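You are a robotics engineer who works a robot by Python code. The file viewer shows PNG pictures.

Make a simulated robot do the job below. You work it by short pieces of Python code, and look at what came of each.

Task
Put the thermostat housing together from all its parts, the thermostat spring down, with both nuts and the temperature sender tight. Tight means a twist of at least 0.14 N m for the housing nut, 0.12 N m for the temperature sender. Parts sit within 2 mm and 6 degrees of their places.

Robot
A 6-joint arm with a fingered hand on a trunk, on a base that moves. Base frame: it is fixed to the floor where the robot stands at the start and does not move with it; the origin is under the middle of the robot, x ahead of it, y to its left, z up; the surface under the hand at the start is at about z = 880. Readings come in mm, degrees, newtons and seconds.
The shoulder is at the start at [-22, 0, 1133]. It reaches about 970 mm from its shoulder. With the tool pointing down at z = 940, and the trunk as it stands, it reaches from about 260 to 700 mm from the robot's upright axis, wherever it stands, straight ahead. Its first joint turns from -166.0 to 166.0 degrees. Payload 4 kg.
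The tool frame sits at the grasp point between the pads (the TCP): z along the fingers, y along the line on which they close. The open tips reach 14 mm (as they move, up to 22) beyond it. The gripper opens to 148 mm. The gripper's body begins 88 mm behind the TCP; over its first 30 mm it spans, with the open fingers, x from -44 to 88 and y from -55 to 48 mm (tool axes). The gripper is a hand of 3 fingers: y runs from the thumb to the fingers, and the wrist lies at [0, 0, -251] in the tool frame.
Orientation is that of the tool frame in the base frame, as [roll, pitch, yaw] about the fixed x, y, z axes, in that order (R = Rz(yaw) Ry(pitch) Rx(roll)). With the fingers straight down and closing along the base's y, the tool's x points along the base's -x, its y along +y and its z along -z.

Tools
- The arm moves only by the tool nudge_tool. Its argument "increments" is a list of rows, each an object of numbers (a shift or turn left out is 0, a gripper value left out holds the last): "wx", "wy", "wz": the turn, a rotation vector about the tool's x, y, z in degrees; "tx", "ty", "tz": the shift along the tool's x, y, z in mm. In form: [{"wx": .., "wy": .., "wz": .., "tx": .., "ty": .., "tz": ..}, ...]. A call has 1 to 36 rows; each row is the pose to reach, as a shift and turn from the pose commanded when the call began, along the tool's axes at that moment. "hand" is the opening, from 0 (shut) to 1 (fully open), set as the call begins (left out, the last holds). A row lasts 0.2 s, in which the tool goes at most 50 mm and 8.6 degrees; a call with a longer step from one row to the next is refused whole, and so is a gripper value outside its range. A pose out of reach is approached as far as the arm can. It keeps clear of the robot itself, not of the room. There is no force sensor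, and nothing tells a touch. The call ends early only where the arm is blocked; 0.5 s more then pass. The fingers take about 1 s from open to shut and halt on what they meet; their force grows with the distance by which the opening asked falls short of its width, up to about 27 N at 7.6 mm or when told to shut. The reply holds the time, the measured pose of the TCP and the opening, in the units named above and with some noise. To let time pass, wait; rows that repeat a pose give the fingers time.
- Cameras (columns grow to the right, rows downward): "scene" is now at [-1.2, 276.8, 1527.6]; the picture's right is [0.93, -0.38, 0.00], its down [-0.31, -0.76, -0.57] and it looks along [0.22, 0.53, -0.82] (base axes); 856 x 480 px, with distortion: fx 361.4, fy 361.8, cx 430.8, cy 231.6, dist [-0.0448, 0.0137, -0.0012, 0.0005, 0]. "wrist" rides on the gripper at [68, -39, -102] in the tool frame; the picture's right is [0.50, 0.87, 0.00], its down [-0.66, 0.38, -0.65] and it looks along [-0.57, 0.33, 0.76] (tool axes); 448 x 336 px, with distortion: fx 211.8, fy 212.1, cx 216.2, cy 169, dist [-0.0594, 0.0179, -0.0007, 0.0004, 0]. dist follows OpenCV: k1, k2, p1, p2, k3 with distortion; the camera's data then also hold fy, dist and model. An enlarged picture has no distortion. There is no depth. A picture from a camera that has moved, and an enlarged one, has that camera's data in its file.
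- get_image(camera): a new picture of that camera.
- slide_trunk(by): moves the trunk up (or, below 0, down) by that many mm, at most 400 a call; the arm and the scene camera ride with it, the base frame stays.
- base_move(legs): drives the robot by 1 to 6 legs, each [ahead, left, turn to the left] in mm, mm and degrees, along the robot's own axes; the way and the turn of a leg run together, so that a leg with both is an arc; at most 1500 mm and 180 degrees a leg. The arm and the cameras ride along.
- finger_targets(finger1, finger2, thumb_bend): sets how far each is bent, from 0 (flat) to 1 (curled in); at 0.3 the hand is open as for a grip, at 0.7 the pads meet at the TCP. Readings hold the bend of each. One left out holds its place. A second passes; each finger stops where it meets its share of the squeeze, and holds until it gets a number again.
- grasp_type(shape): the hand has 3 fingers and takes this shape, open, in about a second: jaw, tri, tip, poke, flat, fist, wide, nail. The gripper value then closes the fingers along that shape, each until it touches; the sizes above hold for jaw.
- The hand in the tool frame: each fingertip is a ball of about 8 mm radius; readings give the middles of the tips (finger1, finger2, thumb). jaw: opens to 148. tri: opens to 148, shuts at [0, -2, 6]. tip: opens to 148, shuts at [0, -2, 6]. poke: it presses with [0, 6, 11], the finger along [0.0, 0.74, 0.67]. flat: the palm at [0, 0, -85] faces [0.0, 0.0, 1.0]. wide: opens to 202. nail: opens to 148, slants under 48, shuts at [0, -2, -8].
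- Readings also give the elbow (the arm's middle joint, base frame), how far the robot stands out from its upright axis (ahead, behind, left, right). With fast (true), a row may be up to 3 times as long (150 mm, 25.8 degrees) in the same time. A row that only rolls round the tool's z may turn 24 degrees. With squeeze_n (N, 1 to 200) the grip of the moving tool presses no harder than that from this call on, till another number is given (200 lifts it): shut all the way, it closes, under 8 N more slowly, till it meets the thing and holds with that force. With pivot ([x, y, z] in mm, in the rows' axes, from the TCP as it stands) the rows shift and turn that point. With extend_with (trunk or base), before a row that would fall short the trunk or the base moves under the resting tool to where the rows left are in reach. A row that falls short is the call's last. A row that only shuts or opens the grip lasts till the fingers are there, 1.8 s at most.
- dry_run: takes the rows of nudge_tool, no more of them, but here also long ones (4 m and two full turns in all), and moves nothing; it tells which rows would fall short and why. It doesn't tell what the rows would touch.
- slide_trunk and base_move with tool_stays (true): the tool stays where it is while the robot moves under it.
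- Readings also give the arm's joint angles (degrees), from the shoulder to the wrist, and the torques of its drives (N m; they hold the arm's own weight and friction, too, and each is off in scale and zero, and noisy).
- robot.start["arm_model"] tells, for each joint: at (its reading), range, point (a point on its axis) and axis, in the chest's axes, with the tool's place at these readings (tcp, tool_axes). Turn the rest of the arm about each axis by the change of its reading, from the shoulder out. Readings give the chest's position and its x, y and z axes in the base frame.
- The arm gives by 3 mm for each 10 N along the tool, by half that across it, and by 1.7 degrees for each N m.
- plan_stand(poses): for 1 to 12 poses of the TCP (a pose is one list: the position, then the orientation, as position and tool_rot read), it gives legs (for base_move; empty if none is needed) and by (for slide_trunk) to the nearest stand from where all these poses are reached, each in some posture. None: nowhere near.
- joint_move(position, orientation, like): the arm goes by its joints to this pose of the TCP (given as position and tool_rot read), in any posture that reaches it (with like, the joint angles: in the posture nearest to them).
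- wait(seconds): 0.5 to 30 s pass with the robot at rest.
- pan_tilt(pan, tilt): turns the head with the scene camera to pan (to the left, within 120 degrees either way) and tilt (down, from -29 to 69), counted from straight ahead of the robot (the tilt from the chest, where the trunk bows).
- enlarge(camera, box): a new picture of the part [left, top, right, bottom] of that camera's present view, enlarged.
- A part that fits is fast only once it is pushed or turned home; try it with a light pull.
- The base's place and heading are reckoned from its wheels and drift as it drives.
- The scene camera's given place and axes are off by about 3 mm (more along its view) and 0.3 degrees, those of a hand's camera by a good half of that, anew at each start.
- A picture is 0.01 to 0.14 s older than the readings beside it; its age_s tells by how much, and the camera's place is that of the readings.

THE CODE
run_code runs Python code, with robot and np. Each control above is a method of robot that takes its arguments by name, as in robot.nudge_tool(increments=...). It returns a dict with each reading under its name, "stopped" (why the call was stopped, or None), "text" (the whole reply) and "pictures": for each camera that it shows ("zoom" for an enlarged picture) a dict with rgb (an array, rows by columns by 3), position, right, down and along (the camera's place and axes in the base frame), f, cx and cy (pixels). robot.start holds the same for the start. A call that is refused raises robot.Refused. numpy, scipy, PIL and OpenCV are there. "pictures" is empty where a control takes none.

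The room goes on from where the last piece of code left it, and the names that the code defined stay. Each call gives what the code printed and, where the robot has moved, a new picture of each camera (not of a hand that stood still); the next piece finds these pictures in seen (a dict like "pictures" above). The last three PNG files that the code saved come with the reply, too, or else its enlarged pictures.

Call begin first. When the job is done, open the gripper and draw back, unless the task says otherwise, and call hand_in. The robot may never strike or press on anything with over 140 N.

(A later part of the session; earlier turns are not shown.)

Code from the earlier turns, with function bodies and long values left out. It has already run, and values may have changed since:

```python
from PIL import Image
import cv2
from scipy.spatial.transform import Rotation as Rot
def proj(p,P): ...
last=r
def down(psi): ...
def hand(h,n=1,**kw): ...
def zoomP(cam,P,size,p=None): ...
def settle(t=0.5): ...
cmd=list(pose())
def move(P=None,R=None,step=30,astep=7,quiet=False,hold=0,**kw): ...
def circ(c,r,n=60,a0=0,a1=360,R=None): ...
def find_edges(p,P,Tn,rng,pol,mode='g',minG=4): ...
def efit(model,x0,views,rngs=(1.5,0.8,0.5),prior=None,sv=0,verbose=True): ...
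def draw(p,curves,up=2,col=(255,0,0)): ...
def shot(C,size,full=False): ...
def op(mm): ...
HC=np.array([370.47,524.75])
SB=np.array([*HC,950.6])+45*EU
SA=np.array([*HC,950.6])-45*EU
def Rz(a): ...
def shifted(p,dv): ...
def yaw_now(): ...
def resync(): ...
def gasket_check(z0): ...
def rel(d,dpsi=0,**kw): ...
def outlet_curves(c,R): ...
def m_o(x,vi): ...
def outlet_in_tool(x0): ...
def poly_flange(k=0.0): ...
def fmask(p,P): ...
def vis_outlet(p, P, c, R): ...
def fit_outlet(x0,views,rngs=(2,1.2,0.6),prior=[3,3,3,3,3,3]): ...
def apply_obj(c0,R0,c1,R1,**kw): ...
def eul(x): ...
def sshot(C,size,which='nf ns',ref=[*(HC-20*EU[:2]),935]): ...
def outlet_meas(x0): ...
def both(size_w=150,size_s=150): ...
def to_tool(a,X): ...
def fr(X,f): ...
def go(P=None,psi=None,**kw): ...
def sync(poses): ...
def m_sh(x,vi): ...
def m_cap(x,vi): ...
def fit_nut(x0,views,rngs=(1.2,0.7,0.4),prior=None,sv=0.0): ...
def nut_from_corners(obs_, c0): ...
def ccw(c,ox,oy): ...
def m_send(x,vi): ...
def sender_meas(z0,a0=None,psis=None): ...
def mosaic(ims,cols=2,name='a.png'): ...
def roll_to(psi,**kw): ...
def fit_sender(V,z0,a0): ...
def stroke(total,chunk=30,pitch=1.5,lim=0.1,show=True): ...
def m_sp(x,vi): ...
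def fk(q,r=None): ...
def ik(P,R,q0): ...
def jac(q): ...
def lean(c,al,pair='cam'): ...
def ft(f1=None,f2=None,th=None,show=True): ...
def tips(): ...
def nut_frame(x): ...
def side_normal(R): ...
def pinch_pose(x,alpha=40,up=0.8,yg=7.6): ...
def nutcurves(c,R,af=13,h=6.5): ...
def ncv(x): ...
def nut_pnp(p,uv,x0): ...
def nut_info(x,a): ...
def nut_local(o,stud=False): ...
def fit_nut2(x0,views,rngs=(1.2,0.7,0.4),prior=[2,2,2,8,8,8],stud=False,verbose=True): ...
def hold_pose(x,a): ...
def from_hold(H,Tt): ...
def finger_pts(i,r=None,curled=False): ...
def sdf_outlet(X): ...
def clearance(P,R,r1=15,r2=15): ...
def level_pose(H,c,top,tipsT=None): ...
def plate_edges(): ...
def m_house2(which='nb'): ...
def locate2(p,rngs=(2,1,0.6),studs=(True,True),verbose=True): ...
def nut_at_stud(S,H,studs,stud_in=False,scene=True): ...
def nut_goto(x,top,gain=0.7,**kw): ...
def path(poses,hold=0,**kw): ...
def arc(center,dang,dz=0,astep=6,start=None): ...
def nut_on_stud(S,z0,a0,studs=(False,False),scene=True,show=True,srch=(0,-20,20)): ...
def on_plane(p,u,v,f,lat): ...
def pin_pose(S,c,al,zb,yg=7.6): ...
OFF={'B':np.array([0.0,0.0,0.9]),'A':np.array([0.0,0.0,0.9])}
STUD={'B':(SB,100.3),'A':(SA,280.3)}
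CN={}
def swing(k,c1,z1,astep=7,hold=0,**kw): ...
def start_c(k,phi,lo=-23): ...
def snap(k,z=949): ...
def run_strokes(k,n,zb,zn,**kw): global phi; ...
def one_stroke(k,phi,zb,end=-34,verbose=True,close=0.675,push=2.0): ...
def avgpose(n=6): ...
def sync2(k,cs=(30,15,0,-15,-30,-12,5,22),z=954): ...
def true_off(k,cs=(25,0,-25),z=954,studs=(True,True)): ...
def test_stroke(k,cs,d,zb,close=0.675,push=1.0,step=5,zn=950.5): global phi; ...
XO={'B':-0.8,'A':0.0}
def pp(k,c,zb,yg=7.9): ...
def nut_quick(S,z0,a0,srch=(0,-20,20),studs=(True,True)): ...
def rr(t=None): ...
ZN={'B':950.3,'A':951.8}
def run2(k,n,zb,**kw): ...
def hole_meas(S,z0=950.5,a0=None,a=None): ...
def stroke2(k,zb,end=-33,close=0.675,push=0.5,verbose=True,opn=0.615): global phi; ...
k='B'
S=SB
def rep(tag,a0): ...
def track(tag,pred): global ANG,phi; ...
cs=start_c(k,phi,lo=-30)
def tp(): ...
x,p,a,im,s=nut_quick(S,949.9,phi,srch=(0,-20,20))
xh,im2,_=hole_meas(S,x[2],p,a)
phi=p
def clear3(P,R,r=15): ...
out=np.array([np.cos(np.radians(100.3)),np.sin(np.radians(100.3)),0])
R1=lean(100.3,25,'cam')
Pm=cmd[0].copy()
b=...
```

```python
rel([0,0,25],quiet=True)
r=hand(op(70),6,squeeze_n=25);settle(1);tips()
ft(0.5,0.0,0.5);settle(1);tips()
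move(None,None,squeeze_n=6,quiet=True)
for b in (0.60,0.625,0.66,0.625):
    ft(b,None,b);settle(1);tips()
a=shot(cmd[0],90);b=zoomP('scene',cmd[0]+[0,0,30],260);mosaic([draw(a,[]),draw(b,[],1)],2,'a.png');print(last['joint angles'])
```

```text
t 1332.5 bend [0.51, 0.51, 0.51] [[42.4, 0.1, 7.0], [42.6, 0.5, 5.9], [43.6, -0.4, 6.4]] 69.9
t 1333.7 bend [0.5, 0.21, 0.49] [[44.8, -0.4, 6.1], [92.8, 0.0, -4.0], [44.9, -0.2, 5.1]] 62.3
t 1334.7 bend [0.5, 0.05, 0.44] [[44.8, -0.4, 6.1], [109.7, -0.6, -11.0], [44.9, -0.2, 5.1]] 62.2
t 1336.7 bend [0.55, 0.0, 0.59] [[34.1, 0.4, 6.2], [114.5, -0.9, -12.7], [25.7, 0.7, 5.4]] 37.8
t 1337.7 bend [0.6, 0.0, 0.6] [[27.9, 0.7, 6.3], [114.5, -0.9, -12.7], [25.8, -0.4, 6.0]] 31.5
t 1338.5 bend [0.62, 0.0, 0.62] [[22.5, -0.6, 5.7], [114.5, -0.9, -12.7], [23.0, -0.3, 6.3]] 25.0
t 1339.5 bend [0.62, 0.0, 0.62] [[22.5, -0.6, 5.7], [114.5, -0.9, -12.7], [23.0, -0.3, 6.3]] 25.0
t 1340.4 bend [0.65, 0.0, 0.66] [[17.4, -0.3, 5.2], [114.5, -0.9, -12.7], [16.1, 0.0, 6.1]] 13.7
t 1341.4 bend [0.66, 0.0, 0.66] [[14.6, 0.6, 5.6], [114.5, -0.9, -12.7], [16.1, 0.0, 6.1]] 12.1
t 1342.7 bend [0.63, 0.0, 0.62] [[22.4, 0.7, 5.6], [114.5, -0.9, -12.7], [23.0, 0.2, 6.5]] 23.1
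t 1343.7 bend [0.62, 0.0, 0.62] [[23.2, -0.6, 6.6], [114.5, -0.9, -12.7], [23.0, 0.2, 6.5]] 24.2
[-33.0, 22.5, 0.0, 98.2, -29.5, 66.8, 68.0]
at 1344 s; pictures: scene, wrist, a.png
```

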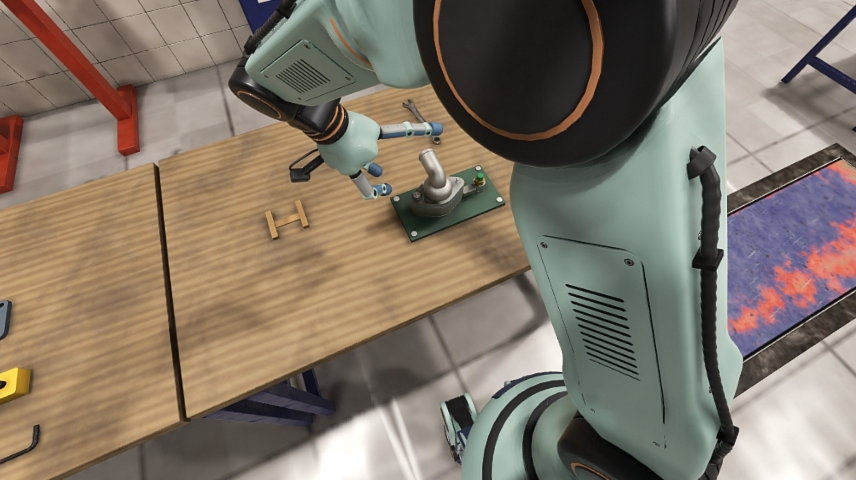

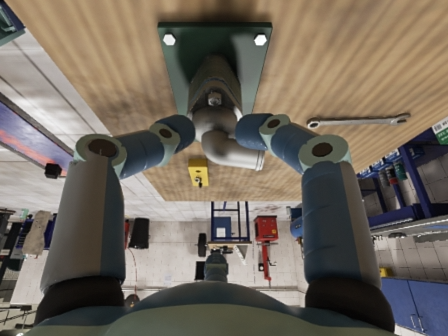

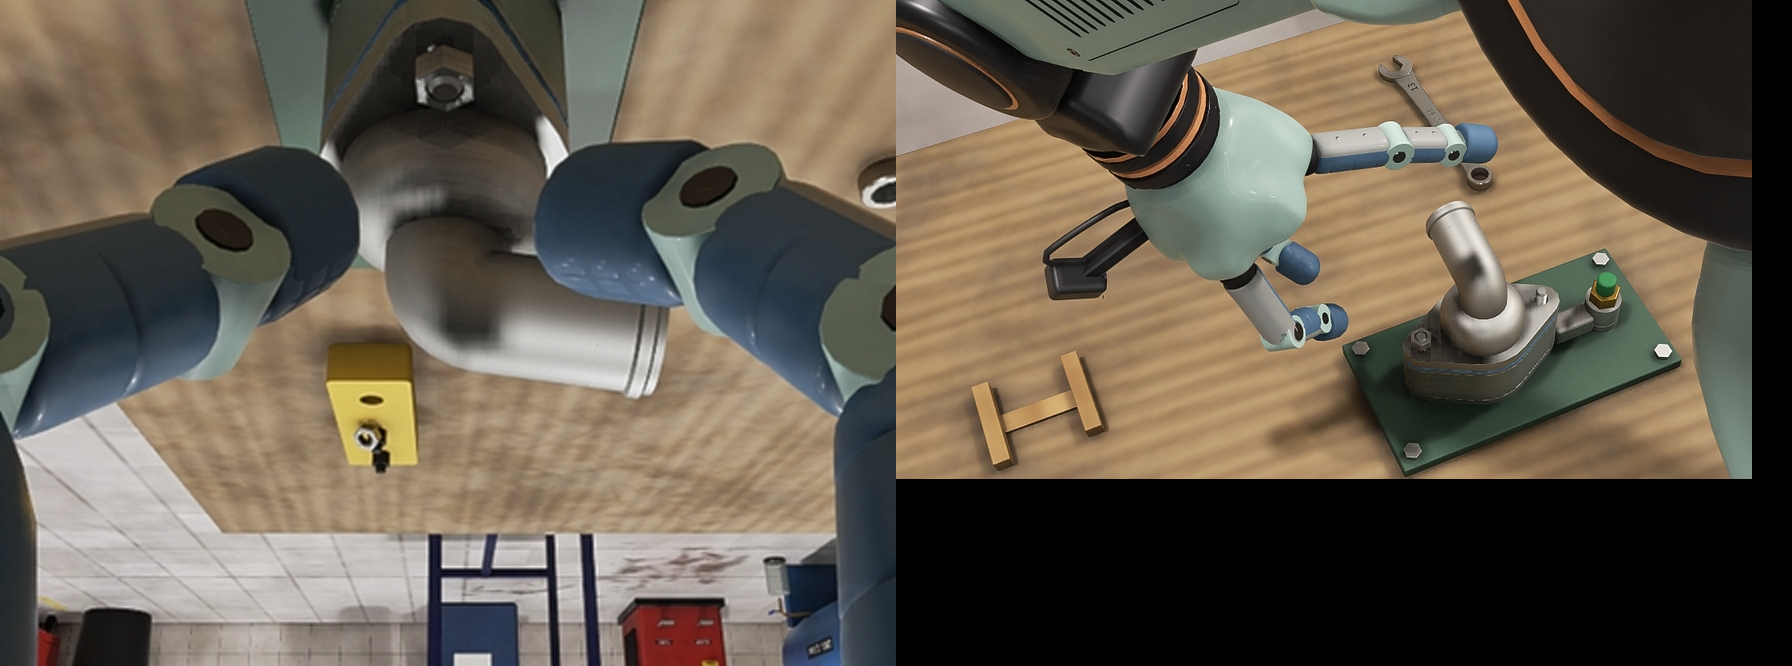

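```python
PDIR={'cam':-30,'12':90,'t2':210};PR='cam';PF_={'cam':(0,2),'12':(0,1),'t2':(1,2)}
AL=30
def pin_pose(S,c,al,zb,yg=7.6):
    R=lean(c,al,PR);return np.array([S[0],S[1],zb])-R.apply(Rz(PDIR[PR]).apply([yg,0,0])+[0,0,6]),R
def pp(k,c,zb,yg=8.0):
    P,R=pin_pose(STUD[k][0],c,AL,zb,yg);return P-OFF[k]+R.apply(Rz(PDIR[PR]-90).apply([XO[k],0,0])),R
XO={'B':0.0,'A':0.0}
def flat_pts(i):
    e=Rz({0:30,1:150,2:270}[i]).apply([1,0,0]);t=np.linspace(0,1,20)[:,None]
    return (e*32+[0,0,-95])*(1-t)+(e*114.5+[0,0,-12.7])*t,np.full(20,10.)
def clear4(P,R,r=15):
    i,j=PF_[PR];o=3-i-j;out=[]
    for Pt,Rd in (finger_pts(i,r),finger_pts(j,r),flat_pts(o),(np.array([[68,-39,-102],[0,0,-115]]),np.array([22,50]))):
        X=P+R.apply(Pt);out.append((sdf_outlet(X)-Rd).min())
    return np.round(out,1)
for dc in (-40,-30,0,30,40):
    P,R=pp('B',100.3+dc,948);print(dc,clear4(P,R,15),clear4(P,R,23),(P+R.apply([68,-39,-102])).round(),ik(P,R,last['joint angles'])[0].round())
move(*pp('B',100.3,985),step=12,quiet=True);CN['B']=(100.3,985)
sync2('B',z=962)
cs=start_c('B',phi,lo=-30);print(cs-100.3)
swing('B',cs,956,hold=2)
a=shot([*SB[:2],947],60);dv,cs_=locate2(a,verbose=True);a=shifted(a,dv);print(dv,a['T'][0]-cmd[0])
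Image.fromarray(draw(a,cs_+ncv(np.r_[SB[:2],949.85,0,0,phi]))).save('a.png')
```

```text
-40 [-0.2 16.2 32.1 41.4] [ 0.8 23.8 32.1 41.4] [ 420.  668. 1006.] [-23.  37.   0.  89. -21.  74.  94.]
-30 [ 1.9 14.6 28.2 45.6] [ 4.3 21.9 28.2 45.6] [ 401.  677. 1006.] [-24.  35.   0.  92. -25.  70.  89.]
0 [ 8.6  8.6 20.9 51.5] [14.2 14.2 20.9 51.5] [ 342.  682. 1006.] [-28.  29.   0. 105. -39.  57.  75.]
30 [14.6  1.9 18.6 49.3] [21.9  4.3 18.6 49.3] [ 288.  656. 1006.] [-28.  23.   0. 118. -55.  41.  64.]
40 [16.2 -0.2 16.4 47.6] [23.8  0.8 16.4 47.6] [ 274.  642. 1006.] [-27.  21.   0. 122. -62.  35.  61.]
sync [-0.22  0.13  0.11 -0.76  0.75 -0.07] [0.11 0.08 0.1  0.53 0.5  0.35]
3.558382007182786
fit [ 0.2  -0.39 -0.01] n 16 med mm 0.072
[ 0.2  -0.39 -0.01] [ 0.49 -0.44 -0.19]
at 1356 s; pictures: scene, wrist, a.png
```

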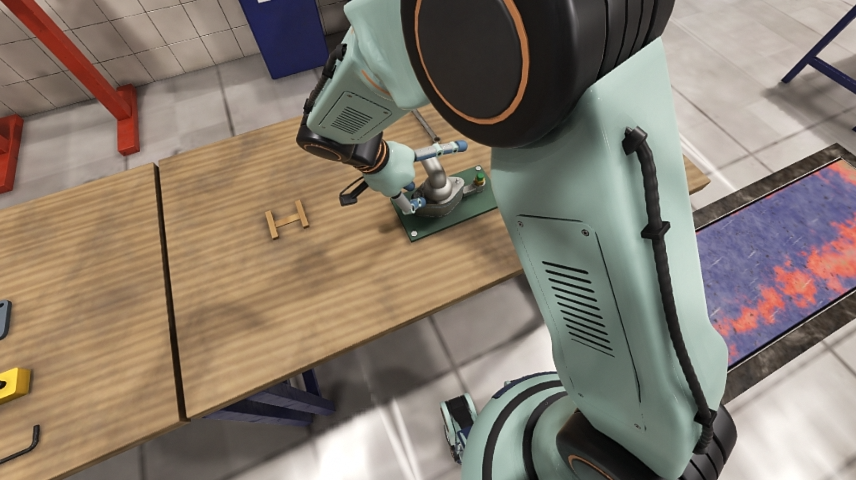

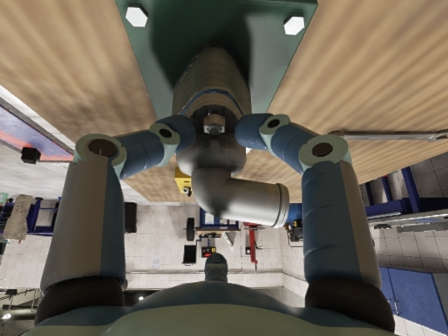

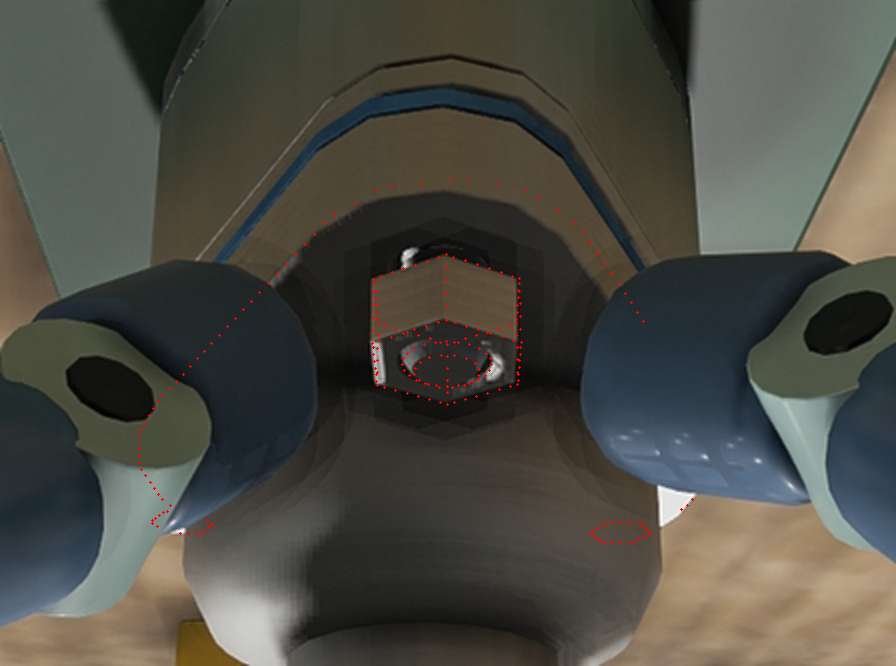

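```python
def tp():
    t=np.array(last['fingertips']);return [fr(t[j],j)[[0,2]].round(1).tolist() for j in PF_[PR]]
def rr(t=None):
    t=np.array(last['fingertips']);return [round(float(fr(t[j],j)[0]),1) for j in PF_[PR]]
def pin(b,b2=None):
    v=[None]*3;i,j=PF_[PR];v[i]=b;v[j]=b if b2 is None else b2;return ft(*v,show=False)
OFF['B']=np.array([0.2,0.0,0.0]);ims=[]
pin(0.64);swing('B',cs,950.5,hold=2);print(tp(),last['joint torques'])
ims.append(shot([*SB[:2],947],44)['rgb'])
for b in (0.66,0.675,0.69):
    pin(b);settle(0.8);print(b,tp(),last['bend'],last['joint torques']);ims.append(shot([*SB[:2],947],44)['rgb'])
P0=cmd[0].copy();ex=cmd[1].apply(Rz(PDIR[PR]-90).apply([1,0,0]))
for dx in (0.8,1.6,0,-0.8,-1.6,0):
    r=move(P0+dx*ex,None,quiet=True,hold=1);print('   ',dx,tp(),r['joint torques'])
mosaic(ims,4,'a.png')
```

```text
[[18.9, 6.5], [19.8, 5.3]] [-0.27, -16.41, -0.09, -4.01, -0.49, 0.2, 0.02]
0.66 [[15.6, 6.4], [15.5, 6.2]] [0.66, 0.0, 0.66] [-0.13, -15.73, 0.02, -4.37, -0.39, -0.03, -0.02]
0.675 [[13.4, 5.6], [13.4, 6.1]] [0.67, 0.0, 0.67] [-0.89, -16.71, -0.07, -4.66, -0.34, 0.35, -0.04]
0.69 [[8.0, 5.5], [8.9, 5.1]] [0.7, 0.0, 0.68] [-2.16, -13.82, -0.03, -3.55, 0.6, -1.09, -0.01]
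    0.8 [[8.5, 5.5], [8.9, 5.1]] [-2.58, -14.36, -0.03, -3.01, 0.73, -0.91, 0.03]
    1.6 [[9.4, 5.9], [11.6, 6.4]] [-0.84, -14.9, -0.04, -3.14, -0.08, -0.27, 0.02]
    0 [[11.8, 7.4], [14.4, 6.8]] [0.99, -11.84, -0.02, -2.94, -0.4, -1.22, 0.02]
    -0.8 [[9.8, 5.7], [15.2, 7.2]] [-0.33, -13.15, 0.0, -3.65, -0.08, -1.12, 0.03]
    -1.6 [[10.8, 5.6], [15.2, 7.2]] [0.39, -12.69, -0.07, -3.82, -0.35, -1.42, 0.05]
    0 [[10.8, 5.6], [15.2, 7.2]] [1.09, -12.54, -0.14, -2.39, -0.24, -0.69, -0.03]
at 1369 s; pictures: scene, wrist, a.png
```

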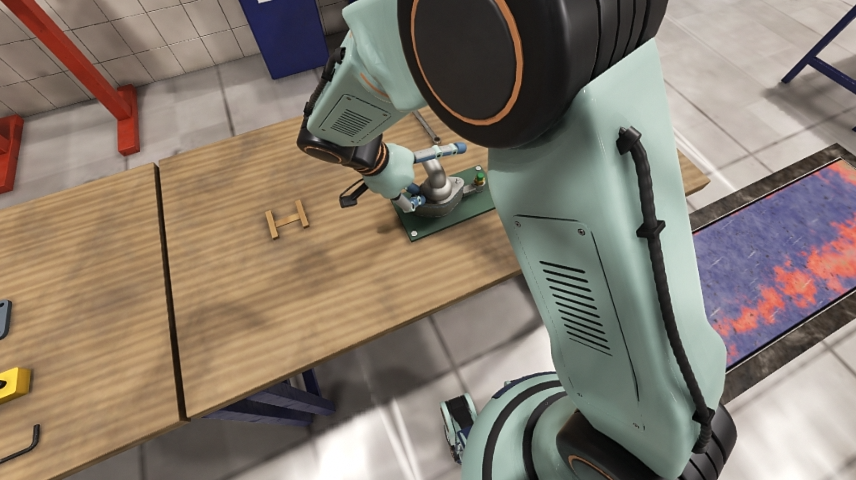

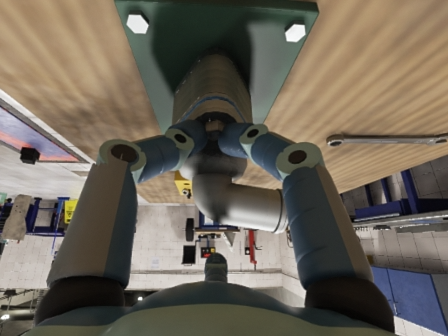

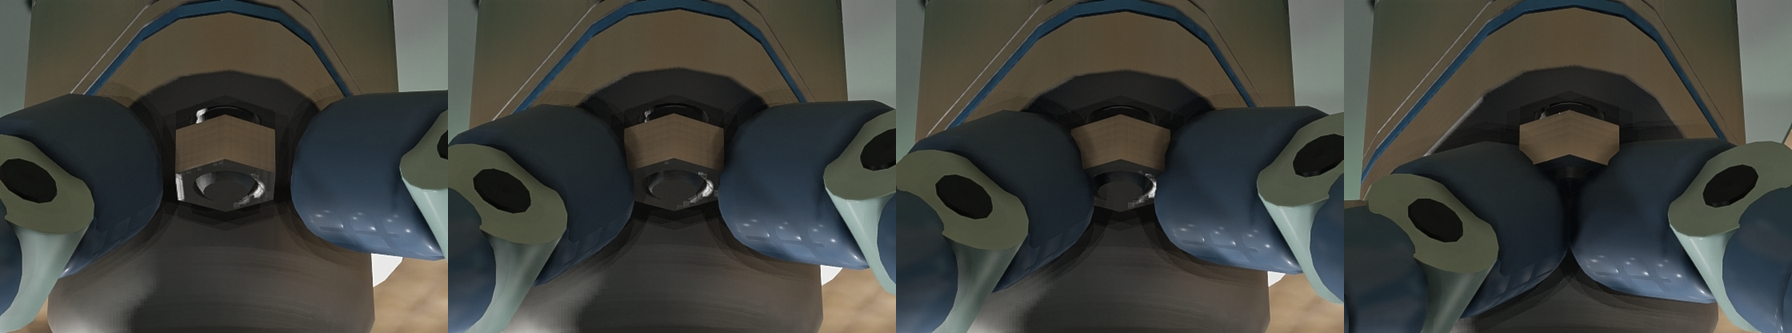

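```python
IDX=[0,1,3,4,5,6]
def wrench(tq,tq0,q=None,at=None):
    """force/moment that the hand puts on the world"""
    q=np.array(q if q is not None else last['joint angles'],float);J=jac(q);d=(np.array(tq)-np.array(tq0))[IDX]
    w=np.array([.25,.4,.3,.1,.1,.03])
    if at is not None:
        r_=(np.array(at)-fk(q)[0])/1000;Sk=np.array([[0,-r_[2],r_[1]],[r_[2],0,-r_[0]],[-r_[1],r_[0],0]])
        A=np.c_[J.T[:,:3]+J.T[:,3:]@Sk,J.T[:,5]]
    else: A=J.T[:,:3]
    return np.linalg.lstsq(A/w[:,None],d/w,rcond=None)[0]
t0=[-0.27,-16.41,-0.09,-4.01,-0.49,0.2,0.02]
for t in ([-0.13,-15.73,0.02,-4.37,-0.39,-0.03,-0.02],[-0.89,-16.71,-0.07,-4.66,-0.34,0.35,-0.04],[-2.16,-13.82,-0.03,-3.55,0.6,-1.09,-0.01],[0.99,-11.84,-0.02,-2.94,-0.4,-1.22,0.02],[0.39,-12.69,-0.07,-3.82,-0.35,-1.42,0.05],last['joint torques']):
    print(wrench(t,t0,at=[*SB[:2],948]).round(2))
z=shot([*SB[:2],947],44);b=sshot([*SB[:2],947],60,which='nf nb ns');print(tp(),np.array(last['position'])-cmd[0])
for b_ in (0.66,0.64): pin(b_);print(tp(),last['joint torques'])
swing('B',cs,956,hold=1)
mosaic([draw(z,[]),draw(b,[],1)],2,'a.png')
```

```text
[ 0.54  0.19 -1.41  0.04]
[-1.03  0.97  1.84  0.05]
[-0.68  4.36 -6.14  0.03]
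[  4.15  -1.04 -11.81   0.03]
[  4.43   0.45 -10.27  -0.  ]
[ 2.14 -1.59 -9.89  0.06]
[[10.8, 5.6], [15.2, 7.2]] [0.64 2.69 1.3 ]
[[15.8, 6.4], [15.4, 5.3]] [0.12, -15.35, -0.12, -3.84, -0.48, 0.06, 0.05]
[[18.8, 6.7], [18.8, 4.9]] [-0.17, -15.54, 0.0, -3.48, -0.25, 0.4, -0.03]
at 1377 s; pictures: scene, wrist, a.png
```

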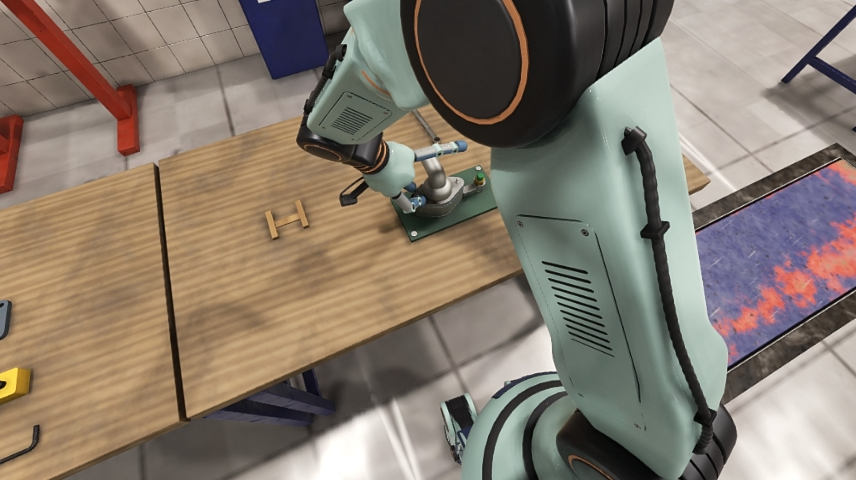

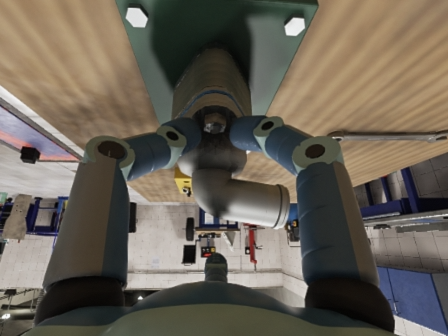

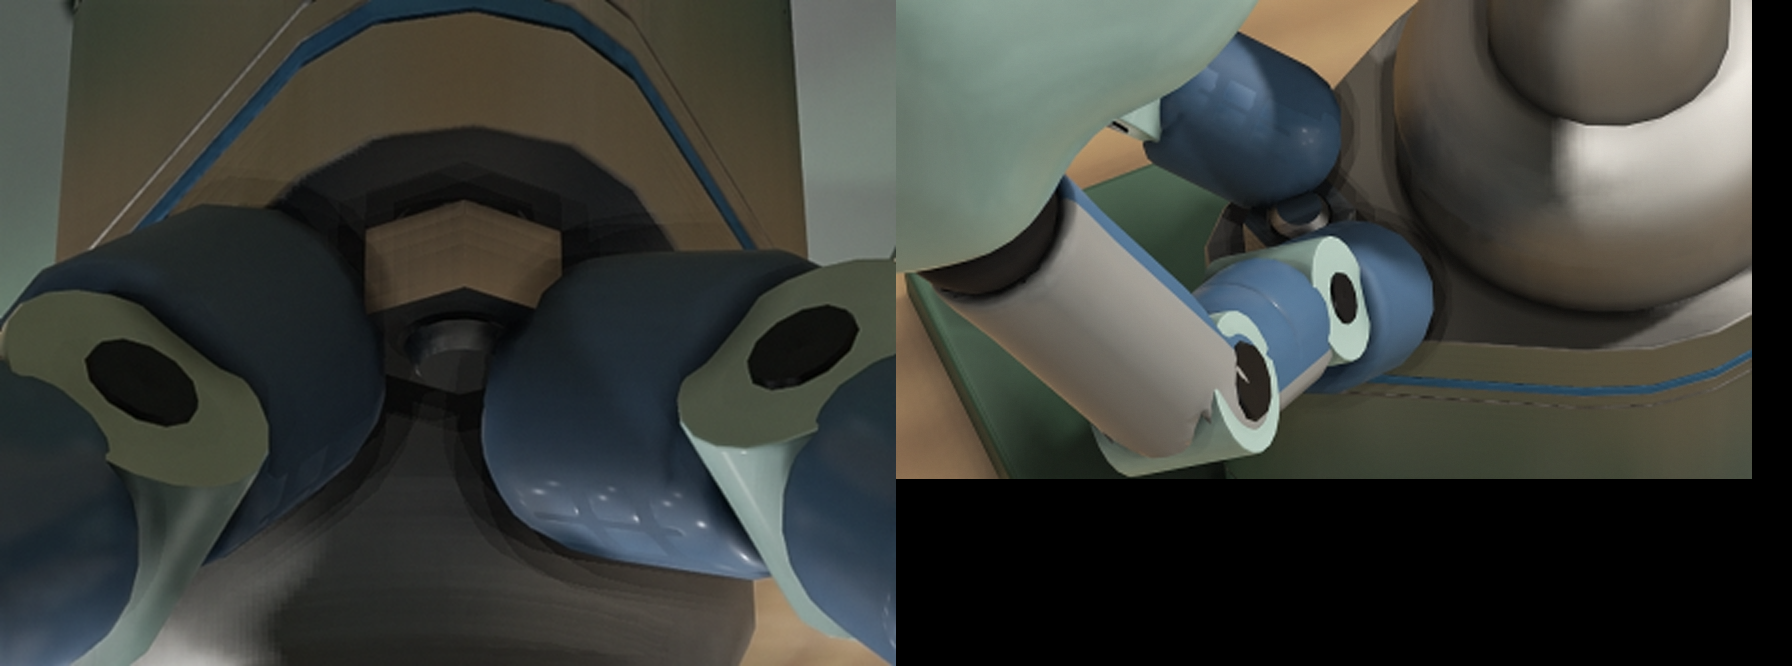

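```python
sync2('B',cs=(20,0,-20,-8,10),z=958)
swing('B',cs,953);swing('B',cs,949.3,hold=2);t0=last['joint torques'];print(tp(),t0)
pin(0.665);t0=last['joint torques'];print(tp(),t0)
move(None,None,squeeze_n=14,quiet=True)
ims=[]
def st(tag): 
    print(tag,last['time_s'],tp(),last['opening'],wrench(last['joint torques'],t0,at=[*SB[:2],948]).round(2),(np.array(last['position'])-cmd[0]).round(1))
pin(0.685);st('0.685')
for i in range(6):
    settle(0.6);st('wait')
ims.append(shot([*SB[:2],947],44)['rgb'])
P0=cmd[0].copy();ex=cmd[1].apply(Rz(PDIR[PR]-90).apply([1,0,0]))
for dx in (0.8,1.6,0,-0.8,-1.6,0):
    r=move(P0+dx*ex,None,quiet=True,hold=1);st(dx)
ims.append(shot([*SB[:2],947],44)['rgb'])
mosaic([cv2.resize(i,None,fx=2,fy=2) for i in ims],2,'a.png')
```

```text
sync [ 0.22 -0.14 -0.09 -0.12 -0.32  0.37] [0.06 0.13 0.12 0.32 0.25 0.45]
[[18.1, 6.0], [18.8, 4.9]] [0.24, -15.34, -0.01, -3.26, -0.22, 0.48, -0.02]
[[16.2, 5.8], [16.5, 6.4]] [1.13, -15.71, 0.0, -3.95, -0.93, 0.38, 0.01]
0.685 1386.5 [[11.5, 6.5], [9.9, 5.2]] 4.3 [-2.67  4.28 -0.02  0.03] [0.3 0.7 0.5]
wait 1387.1 [[13.0, 5.9], [12.4, 5.5]] 6.9 [ 0.32  3.57 -4.09  0.06] [-0.4  1.5  1.8]
wait 1387.7 [[13.0, 5.9], [12.4, 5.5]] 6.5 [-0.92  4.82 -1.62  0.05] [0.3 0.5 2.1]
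wait 1388.3 [[13.0, 5.9], [12.4, 5.5]] 6.5 [-0.3   1.7  -2.47 -0.02] [-0.7  0.6  1.5]
wait 1389.0 [[13.0, 5.9], [12.4, 5.5]] 6.6 [ 1.61  1.59 -5.69 -0.03] [-0.8  0.5  1.6]
wait 1389.6 [[13.0, 5.9], [12.4, 5.5]] 6.6 [-1.01  2.36 -1.8   0.08] [-0.6  0.4  1.6]
wait 1390.2 [[13.0, 5.9], [12.4, 5.5]] 6.6 [-1.98  2.13 -1.09  0.1 ] [-0.8  0.4  1.6]
0.8 1390.9 [[13.0, 5.9], [12.4, 5.5]] 6.5 [-1.31  2.37 -0.69 -0.03] [0.1 0.6 2.2]
1.6 1391.5 [[13.0, 5.9], [12.4, 5.5]] 6.6 [-0.37  2.11 -4.59 -0.03] [0.2 1.  2.1]
0 1392.9 [[13.1, 5.4], [12.4, 5.5]] 6.6 [-1.45  2.98 -2.19  0.11] [-0.7  0.5  0.7]
-0.8 1393.6 [[11.9, 6.2], [12.4, 5.5]] 6.6 [ 1.09  2.24 -5.29  0.02] [-0.9  1.4  1.1]
-1.6 1394.6 [[11.9, 6.2], [11.6, 6.2]] 5.8 [  4.33   2.87 -10.18   0.03] [-0.8  0.7  0.5]
0 1395.2 [[13.3, 5.7], [11.1, 6.5]] 6.6 [ 1.42  1.4  -5.85 -0.04] [ 0.1 -0.4  1. ]
at 1395 s; pictures: scene, wrist, a.png
```

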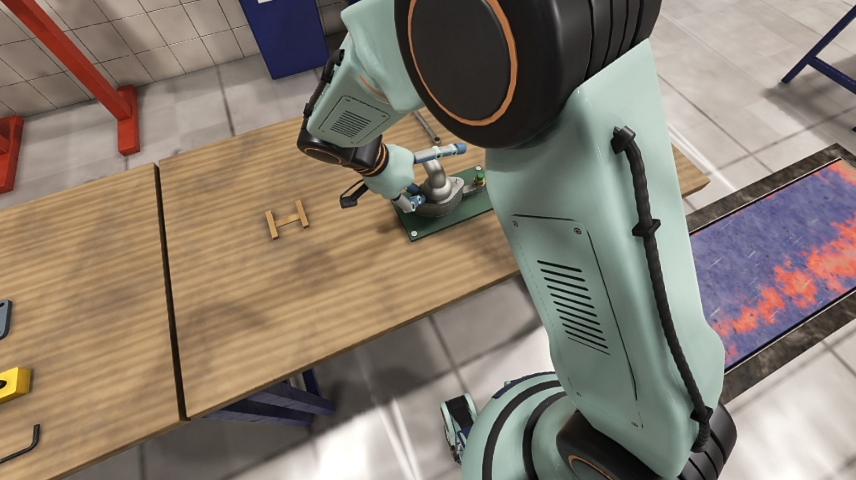

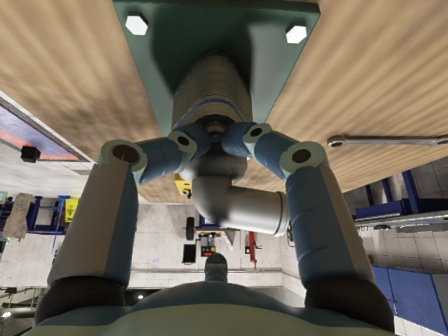

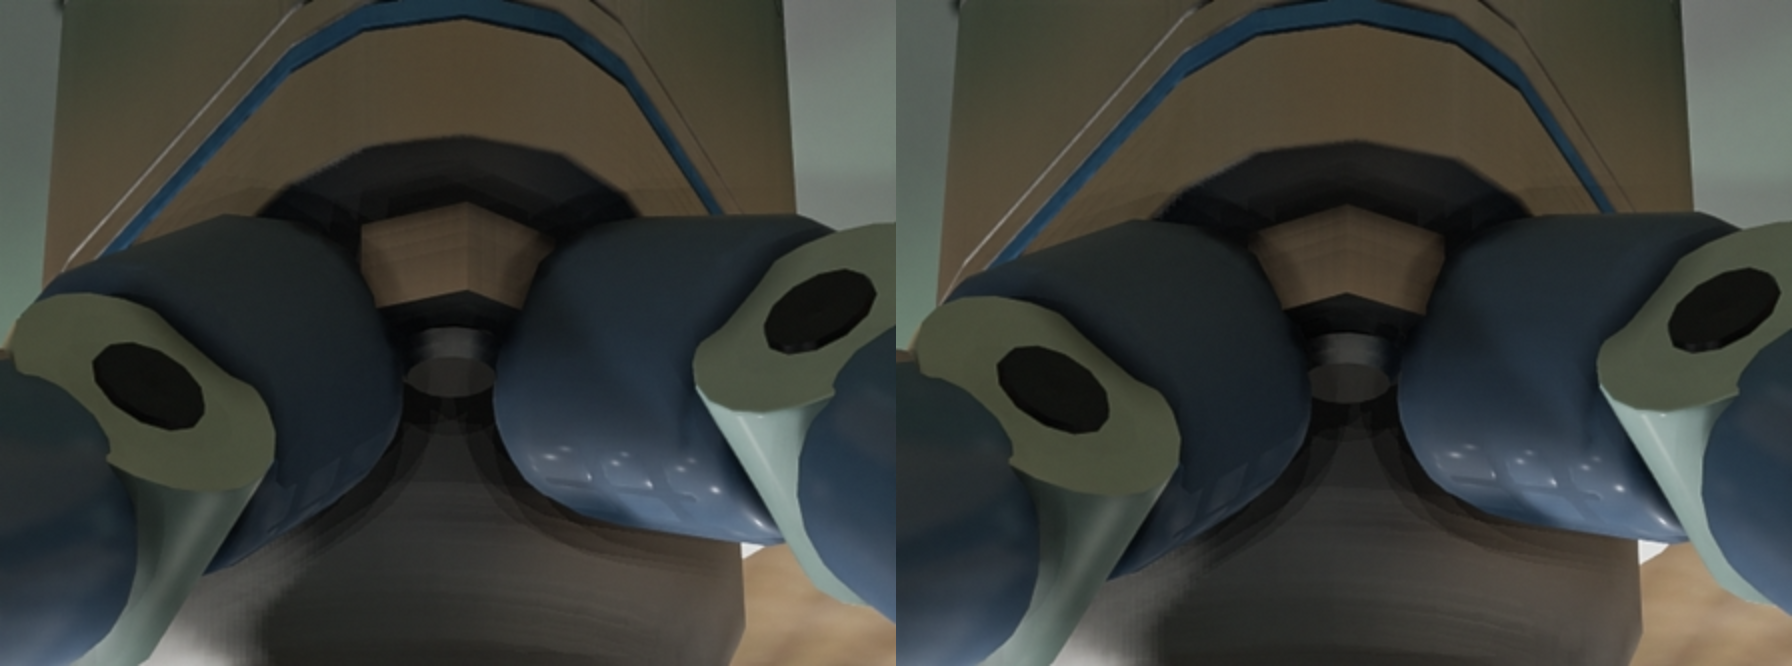

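```python
move(None,None,squeeze_n=6,quiet=True)
pin(0.66);pin(0.635);swing('B',cs,957,hold=2)
def side_meas(S,z0,a0,srch=(0,-20,20),zs=(0,),show=True):
    a=shot([*S[:2],945],34)
    # place the camera by the stud tip (2 dof across the view)
    U,V=np.array(a['right']),np.array(a['down'])
    best=None
    for du in (0,-0.8,0.8):
      for dw in (0,-0.8,0.8):
        d,_=efit(lambda x,vi:[(*circ(S-x[0]*U-x[1]*V,2.95,24),0,'g')],[du,dw],[a],rngs=(0.7,.4,.25),prior=[1,1],verbose=False)
        P,Tn=circ(S-d[0]*U-d[1]*V,2.95,24);e,nr,ok,s_=find_edges(a,P,Tn,0.4,0,'g');sc=((np.abs(((proj(a,P)-e)*nr).sum(1)/s_)<0.1)&ok).sum()-0.5*np.hypot(*d)
        if best is None or sc>best[0]: best=(sc,d)
    d=best[1];dv=d[0]*U+d[1]*V;a=shifted(a,dv);best=None
    for dz in zs:
      for da in srch:
        x,cv=fit_nut2(np.r_[S[:2],z0+dz,0,0,a0+da],[a],stud=True,prior=[.1,.1,2,.2,.2,15],verbose=False);sc=0
        for P,Tn,pol,mode in cv[0]:
            e,nr,ok,s_=find_edges(a,P,Tn,0.5,pol,mode);sc+=((np.abs(((proj(a,P)-e)*nr).sum(1)/s_)<0.12)&ok).sum()
        if best is None or sc>best[0]: best=(sc,x,cv)
    x=best[1];ang=Rot.from_rotvec(x[3:],degrees=True).as_euler('xyz',degrees=True)[2]%60
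    im=draw(a,best[2][0]+[circ(S,2.95,24)])
    if show: print('top',x[2].round(2),'ang',ang.round(1),'sc',best[0],'dv',dv.round(2))
    return x,ang,a,im
x,p,a,im=side_meas(SB,948,phi,zs=(0,-1.5,1.5));phi=p
b=sshot([*SB[:2],947],40,which='nf nb ns')
mosaic([im,draw(b,ncv(x),1)],2,'a.png')
```

```text
top 947.98 ang 10.1 sc 71 dv [-0.01 -0.04  0.1 ]
at 1400 s; pictures: scene, wrist, a.png
```

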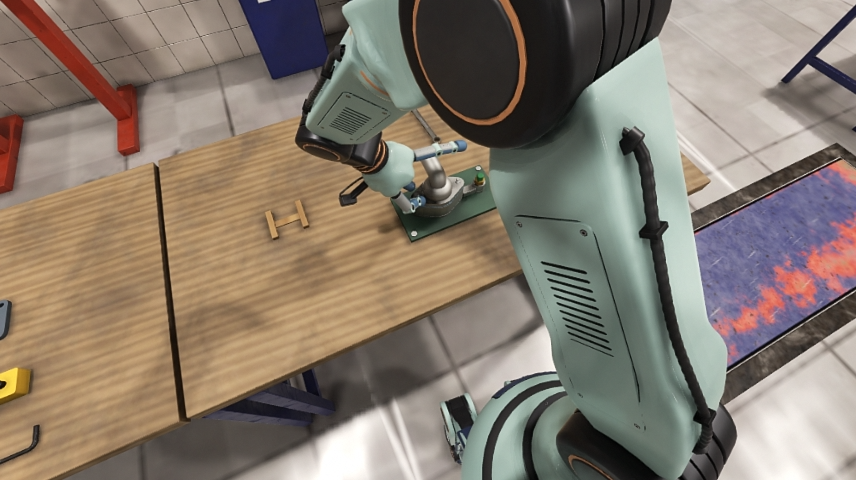

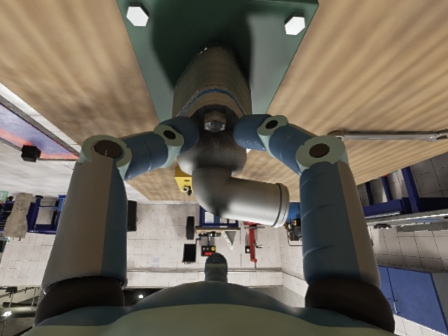

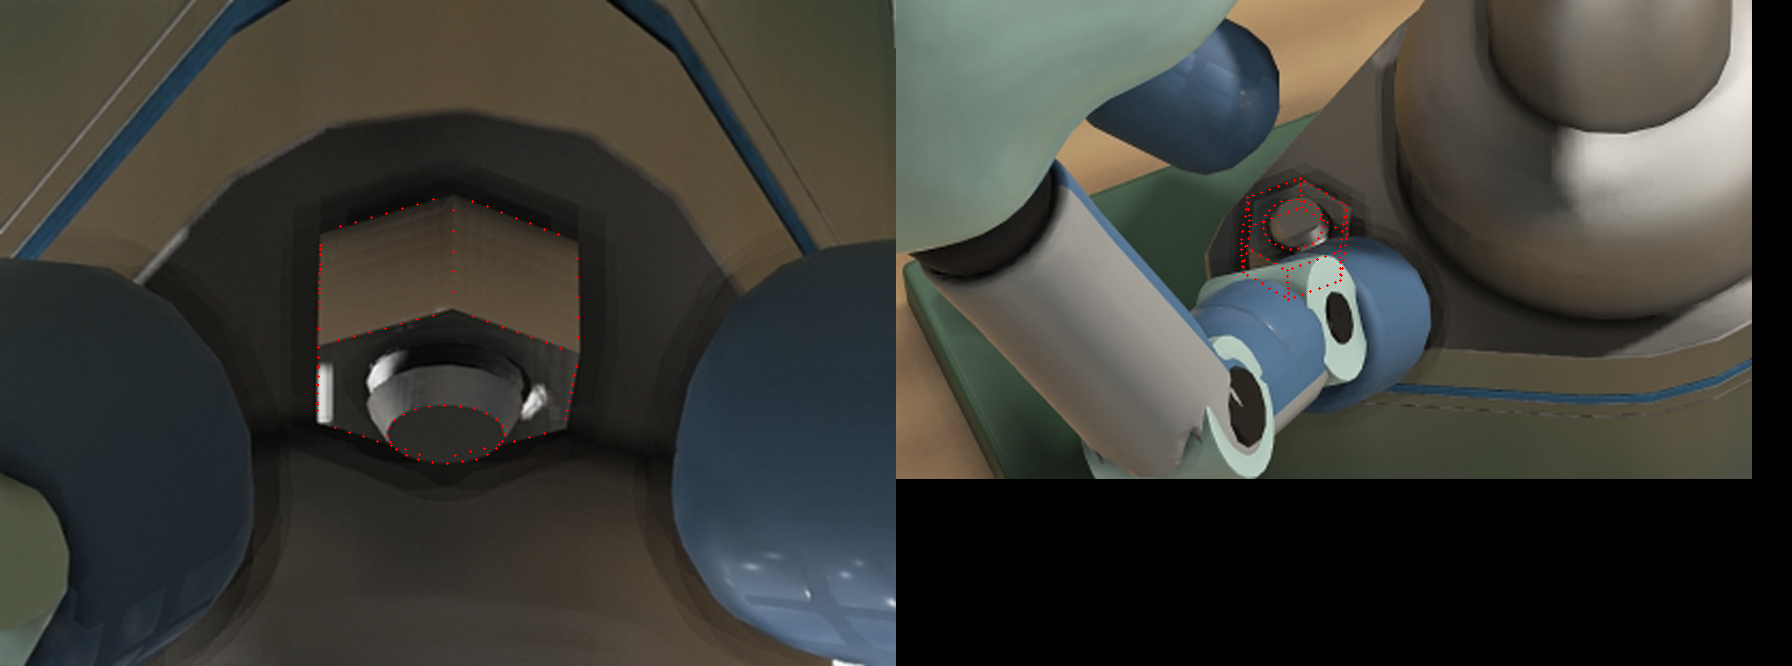

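```python
ZN['B']=947.98;HIST={'B':[],'A':[]}
def recentre(k,a,gain=0.3):
    e=a['T'][0]-cmd[0]-OFF[k];cmd[0]=cmd[0]+gain*e;return e
def stroke3(k,zb,end=-30,close=0.675,opn=0.635,lo=-22,astep=8,hold=1,meas=True):
    global phi
    S,c0=STUD[k];cs=start_c(k,phi,lo=lo)
    if cs-c0>33: cs=c0+33
    d=cs-c0-end
    swing(k,cs,zb+4);swing(k,cs,zb,hold=1);j0=last['joint torques']
    pin(close);r0=tp();j1=last['joint torques']
    swing(k,c0+end,zb,astep=astep,hold=hold);r2=tp();j2=last['joint torques']
    pin(opn)
    swing(k,c0+end+10,zb+6);swing(k,c0,zb+7,hold=2)
    x,p2,a,im=side_meas(S,ZN[k]-0.2,phi-d,show=False)
    pm=np.array(last['position'])-cmd[0];cmd[0]=cmd[0]+0.2*(0.5*pm+0.5*(a['T'][0]-cmd[0])-OFF[k])
    est=(ZN[k]-x[2])/1.25*360;dd=(phi-p2-est+30)%60-30+est
    print(f'c {cs-c0:.0f} d {d:.0f} turned {dd:.0f} top {x[2]:.2f} ang {p2:.1f}',r0,r2,'j2',j0[1],j1[1],j2[1],'j7',j0[6],j1[6],j2[6],'e',pm.round(1),(a['T'][0]-cmd[0]).round(1))
    HIST[k].append((x[2],p2));phi=p2;ZN[k]=x[2];return d,dd,im
ims=[]
for i in range(4):
    d,dd,im=stroke3('B',949.3);ims.append(im)
mosaic(ims,4,'a.png')
```

```text
c -0 d 30 turned 35 top 947.89 ang 35.3 [[18.6, 7.6], [16.1, 6.9]] [[13.5, 5.8], [13.9, 5.6]] j2 -16.46 -14.75 -15.51 j7 -0.03 -0.04 0.04 e [ 0.1  0.8 -1.6] [-0.1 -0.1 -0.4]
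c 25 d 55 turned 61 top 947.68 ang 34.7 [[13.4, 5.6], [12.5, 5.0]] [[13.4, 5.6], [14.1, 6.1]] j2 -13.92 -15.28 -17.68 j7 -0.03 0.01 -0.02 e [1.4 0.  0. ] [ 0.2 -0.1 -0. ]
c 24 d 54 turned 57 top 947.45 ang 37.7 [[16.7, 7.2], [12.6, 5.7]] [[14.5, 6.4], [12.6, 5.7]] j2 -12.74 -13.09 -15.37 j7 0.07 0.01 0.05 e [-0.4 -0.2  0.8] [0.3 0.  0.1]
c 27 d 57 turned 59 top 947.23 ang 38.8 [[18.1, 7.2], [13.7, 5.8]] [[13.9, 6.3], [14.6, 5.2]] j2 -12.92 -13.17 -16.59 j7 0.02 0.0 0.02 e [ 0.9  0.1 -0.3] [ 0.3 -0.   0.2]
at 1434 s; pictures: scene, wrist, a.png
```

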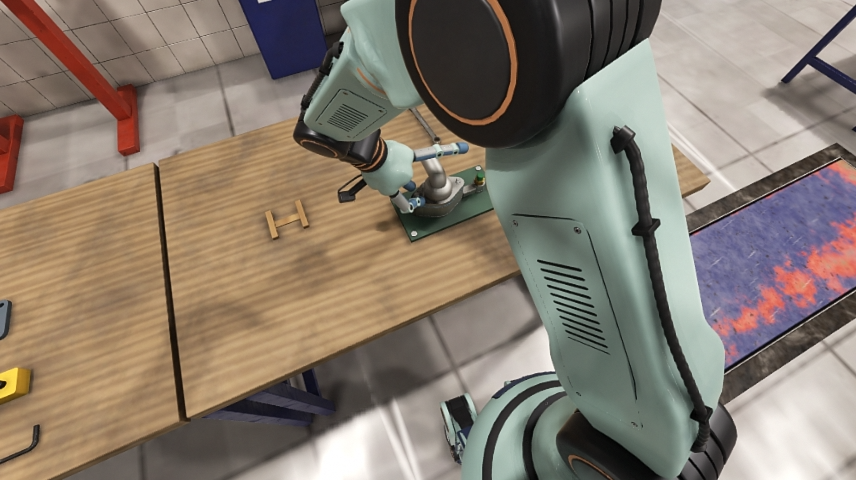

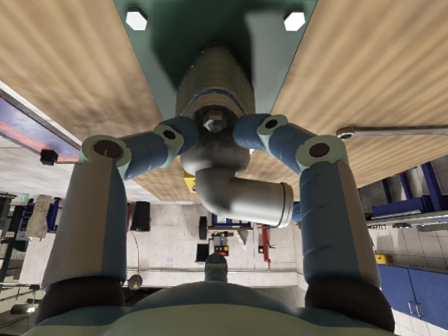

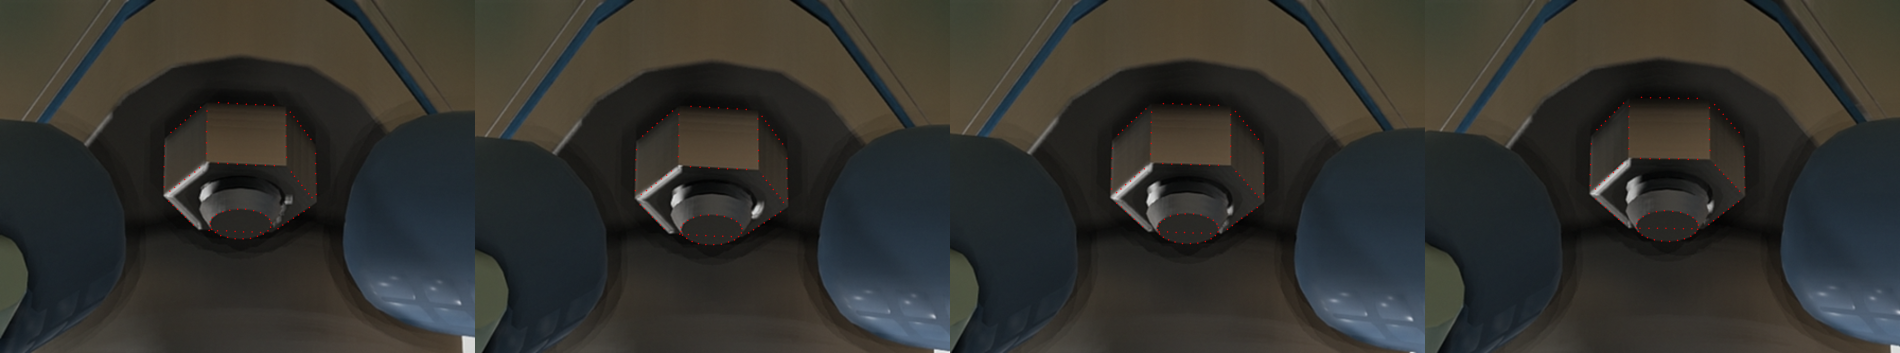

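```python
ims=[]
for i in range(9):
    d,dd,im=stroke3('B',949.2);ims.append(im)
    if dd<0.6*d and d>15: break
mosaic(ims[-4:],2,'a.png')
```

```text
c 28 d 58 turned 58 top 947.04 ang 40.7 [[17.8, 6.8], [12.1, 5.7]] [[14.1, 5.7], [12.1, 5.7]] j2 -13.18 -13.31 -17.08 j7 0.03 0.02 0.02 e [-0.3  0.2 -0.6] [ 0.5 -0.3 -0.5]
c 30 d 60 turned 55 top 946.87 ang 45.3 [[18.2, 6.1], [14.1, 5.7]] [[14.5, 6.1], [14.1, 5.7]] j2 -12.71 -12.9 -17.55 j7 0.01 -0.02 -0.04 e [-0.   1.  -0.5] [0.7 0.  0.8]
c 33 d 63 turned 28 top 946.84 ang 17.6 [[17.2, 7.0], [14.0, 6.3]] [[13.4, 5.9], [14.0, 6.3]] j2 -12.32 -12.65 -16.08 j7 0.03 0.0 0.03 e [ 0.7 -1.3 -0.6] [ 0.3 -0.3  0.1]
at 1462 s; pictures: scene, wrist, a.png
```

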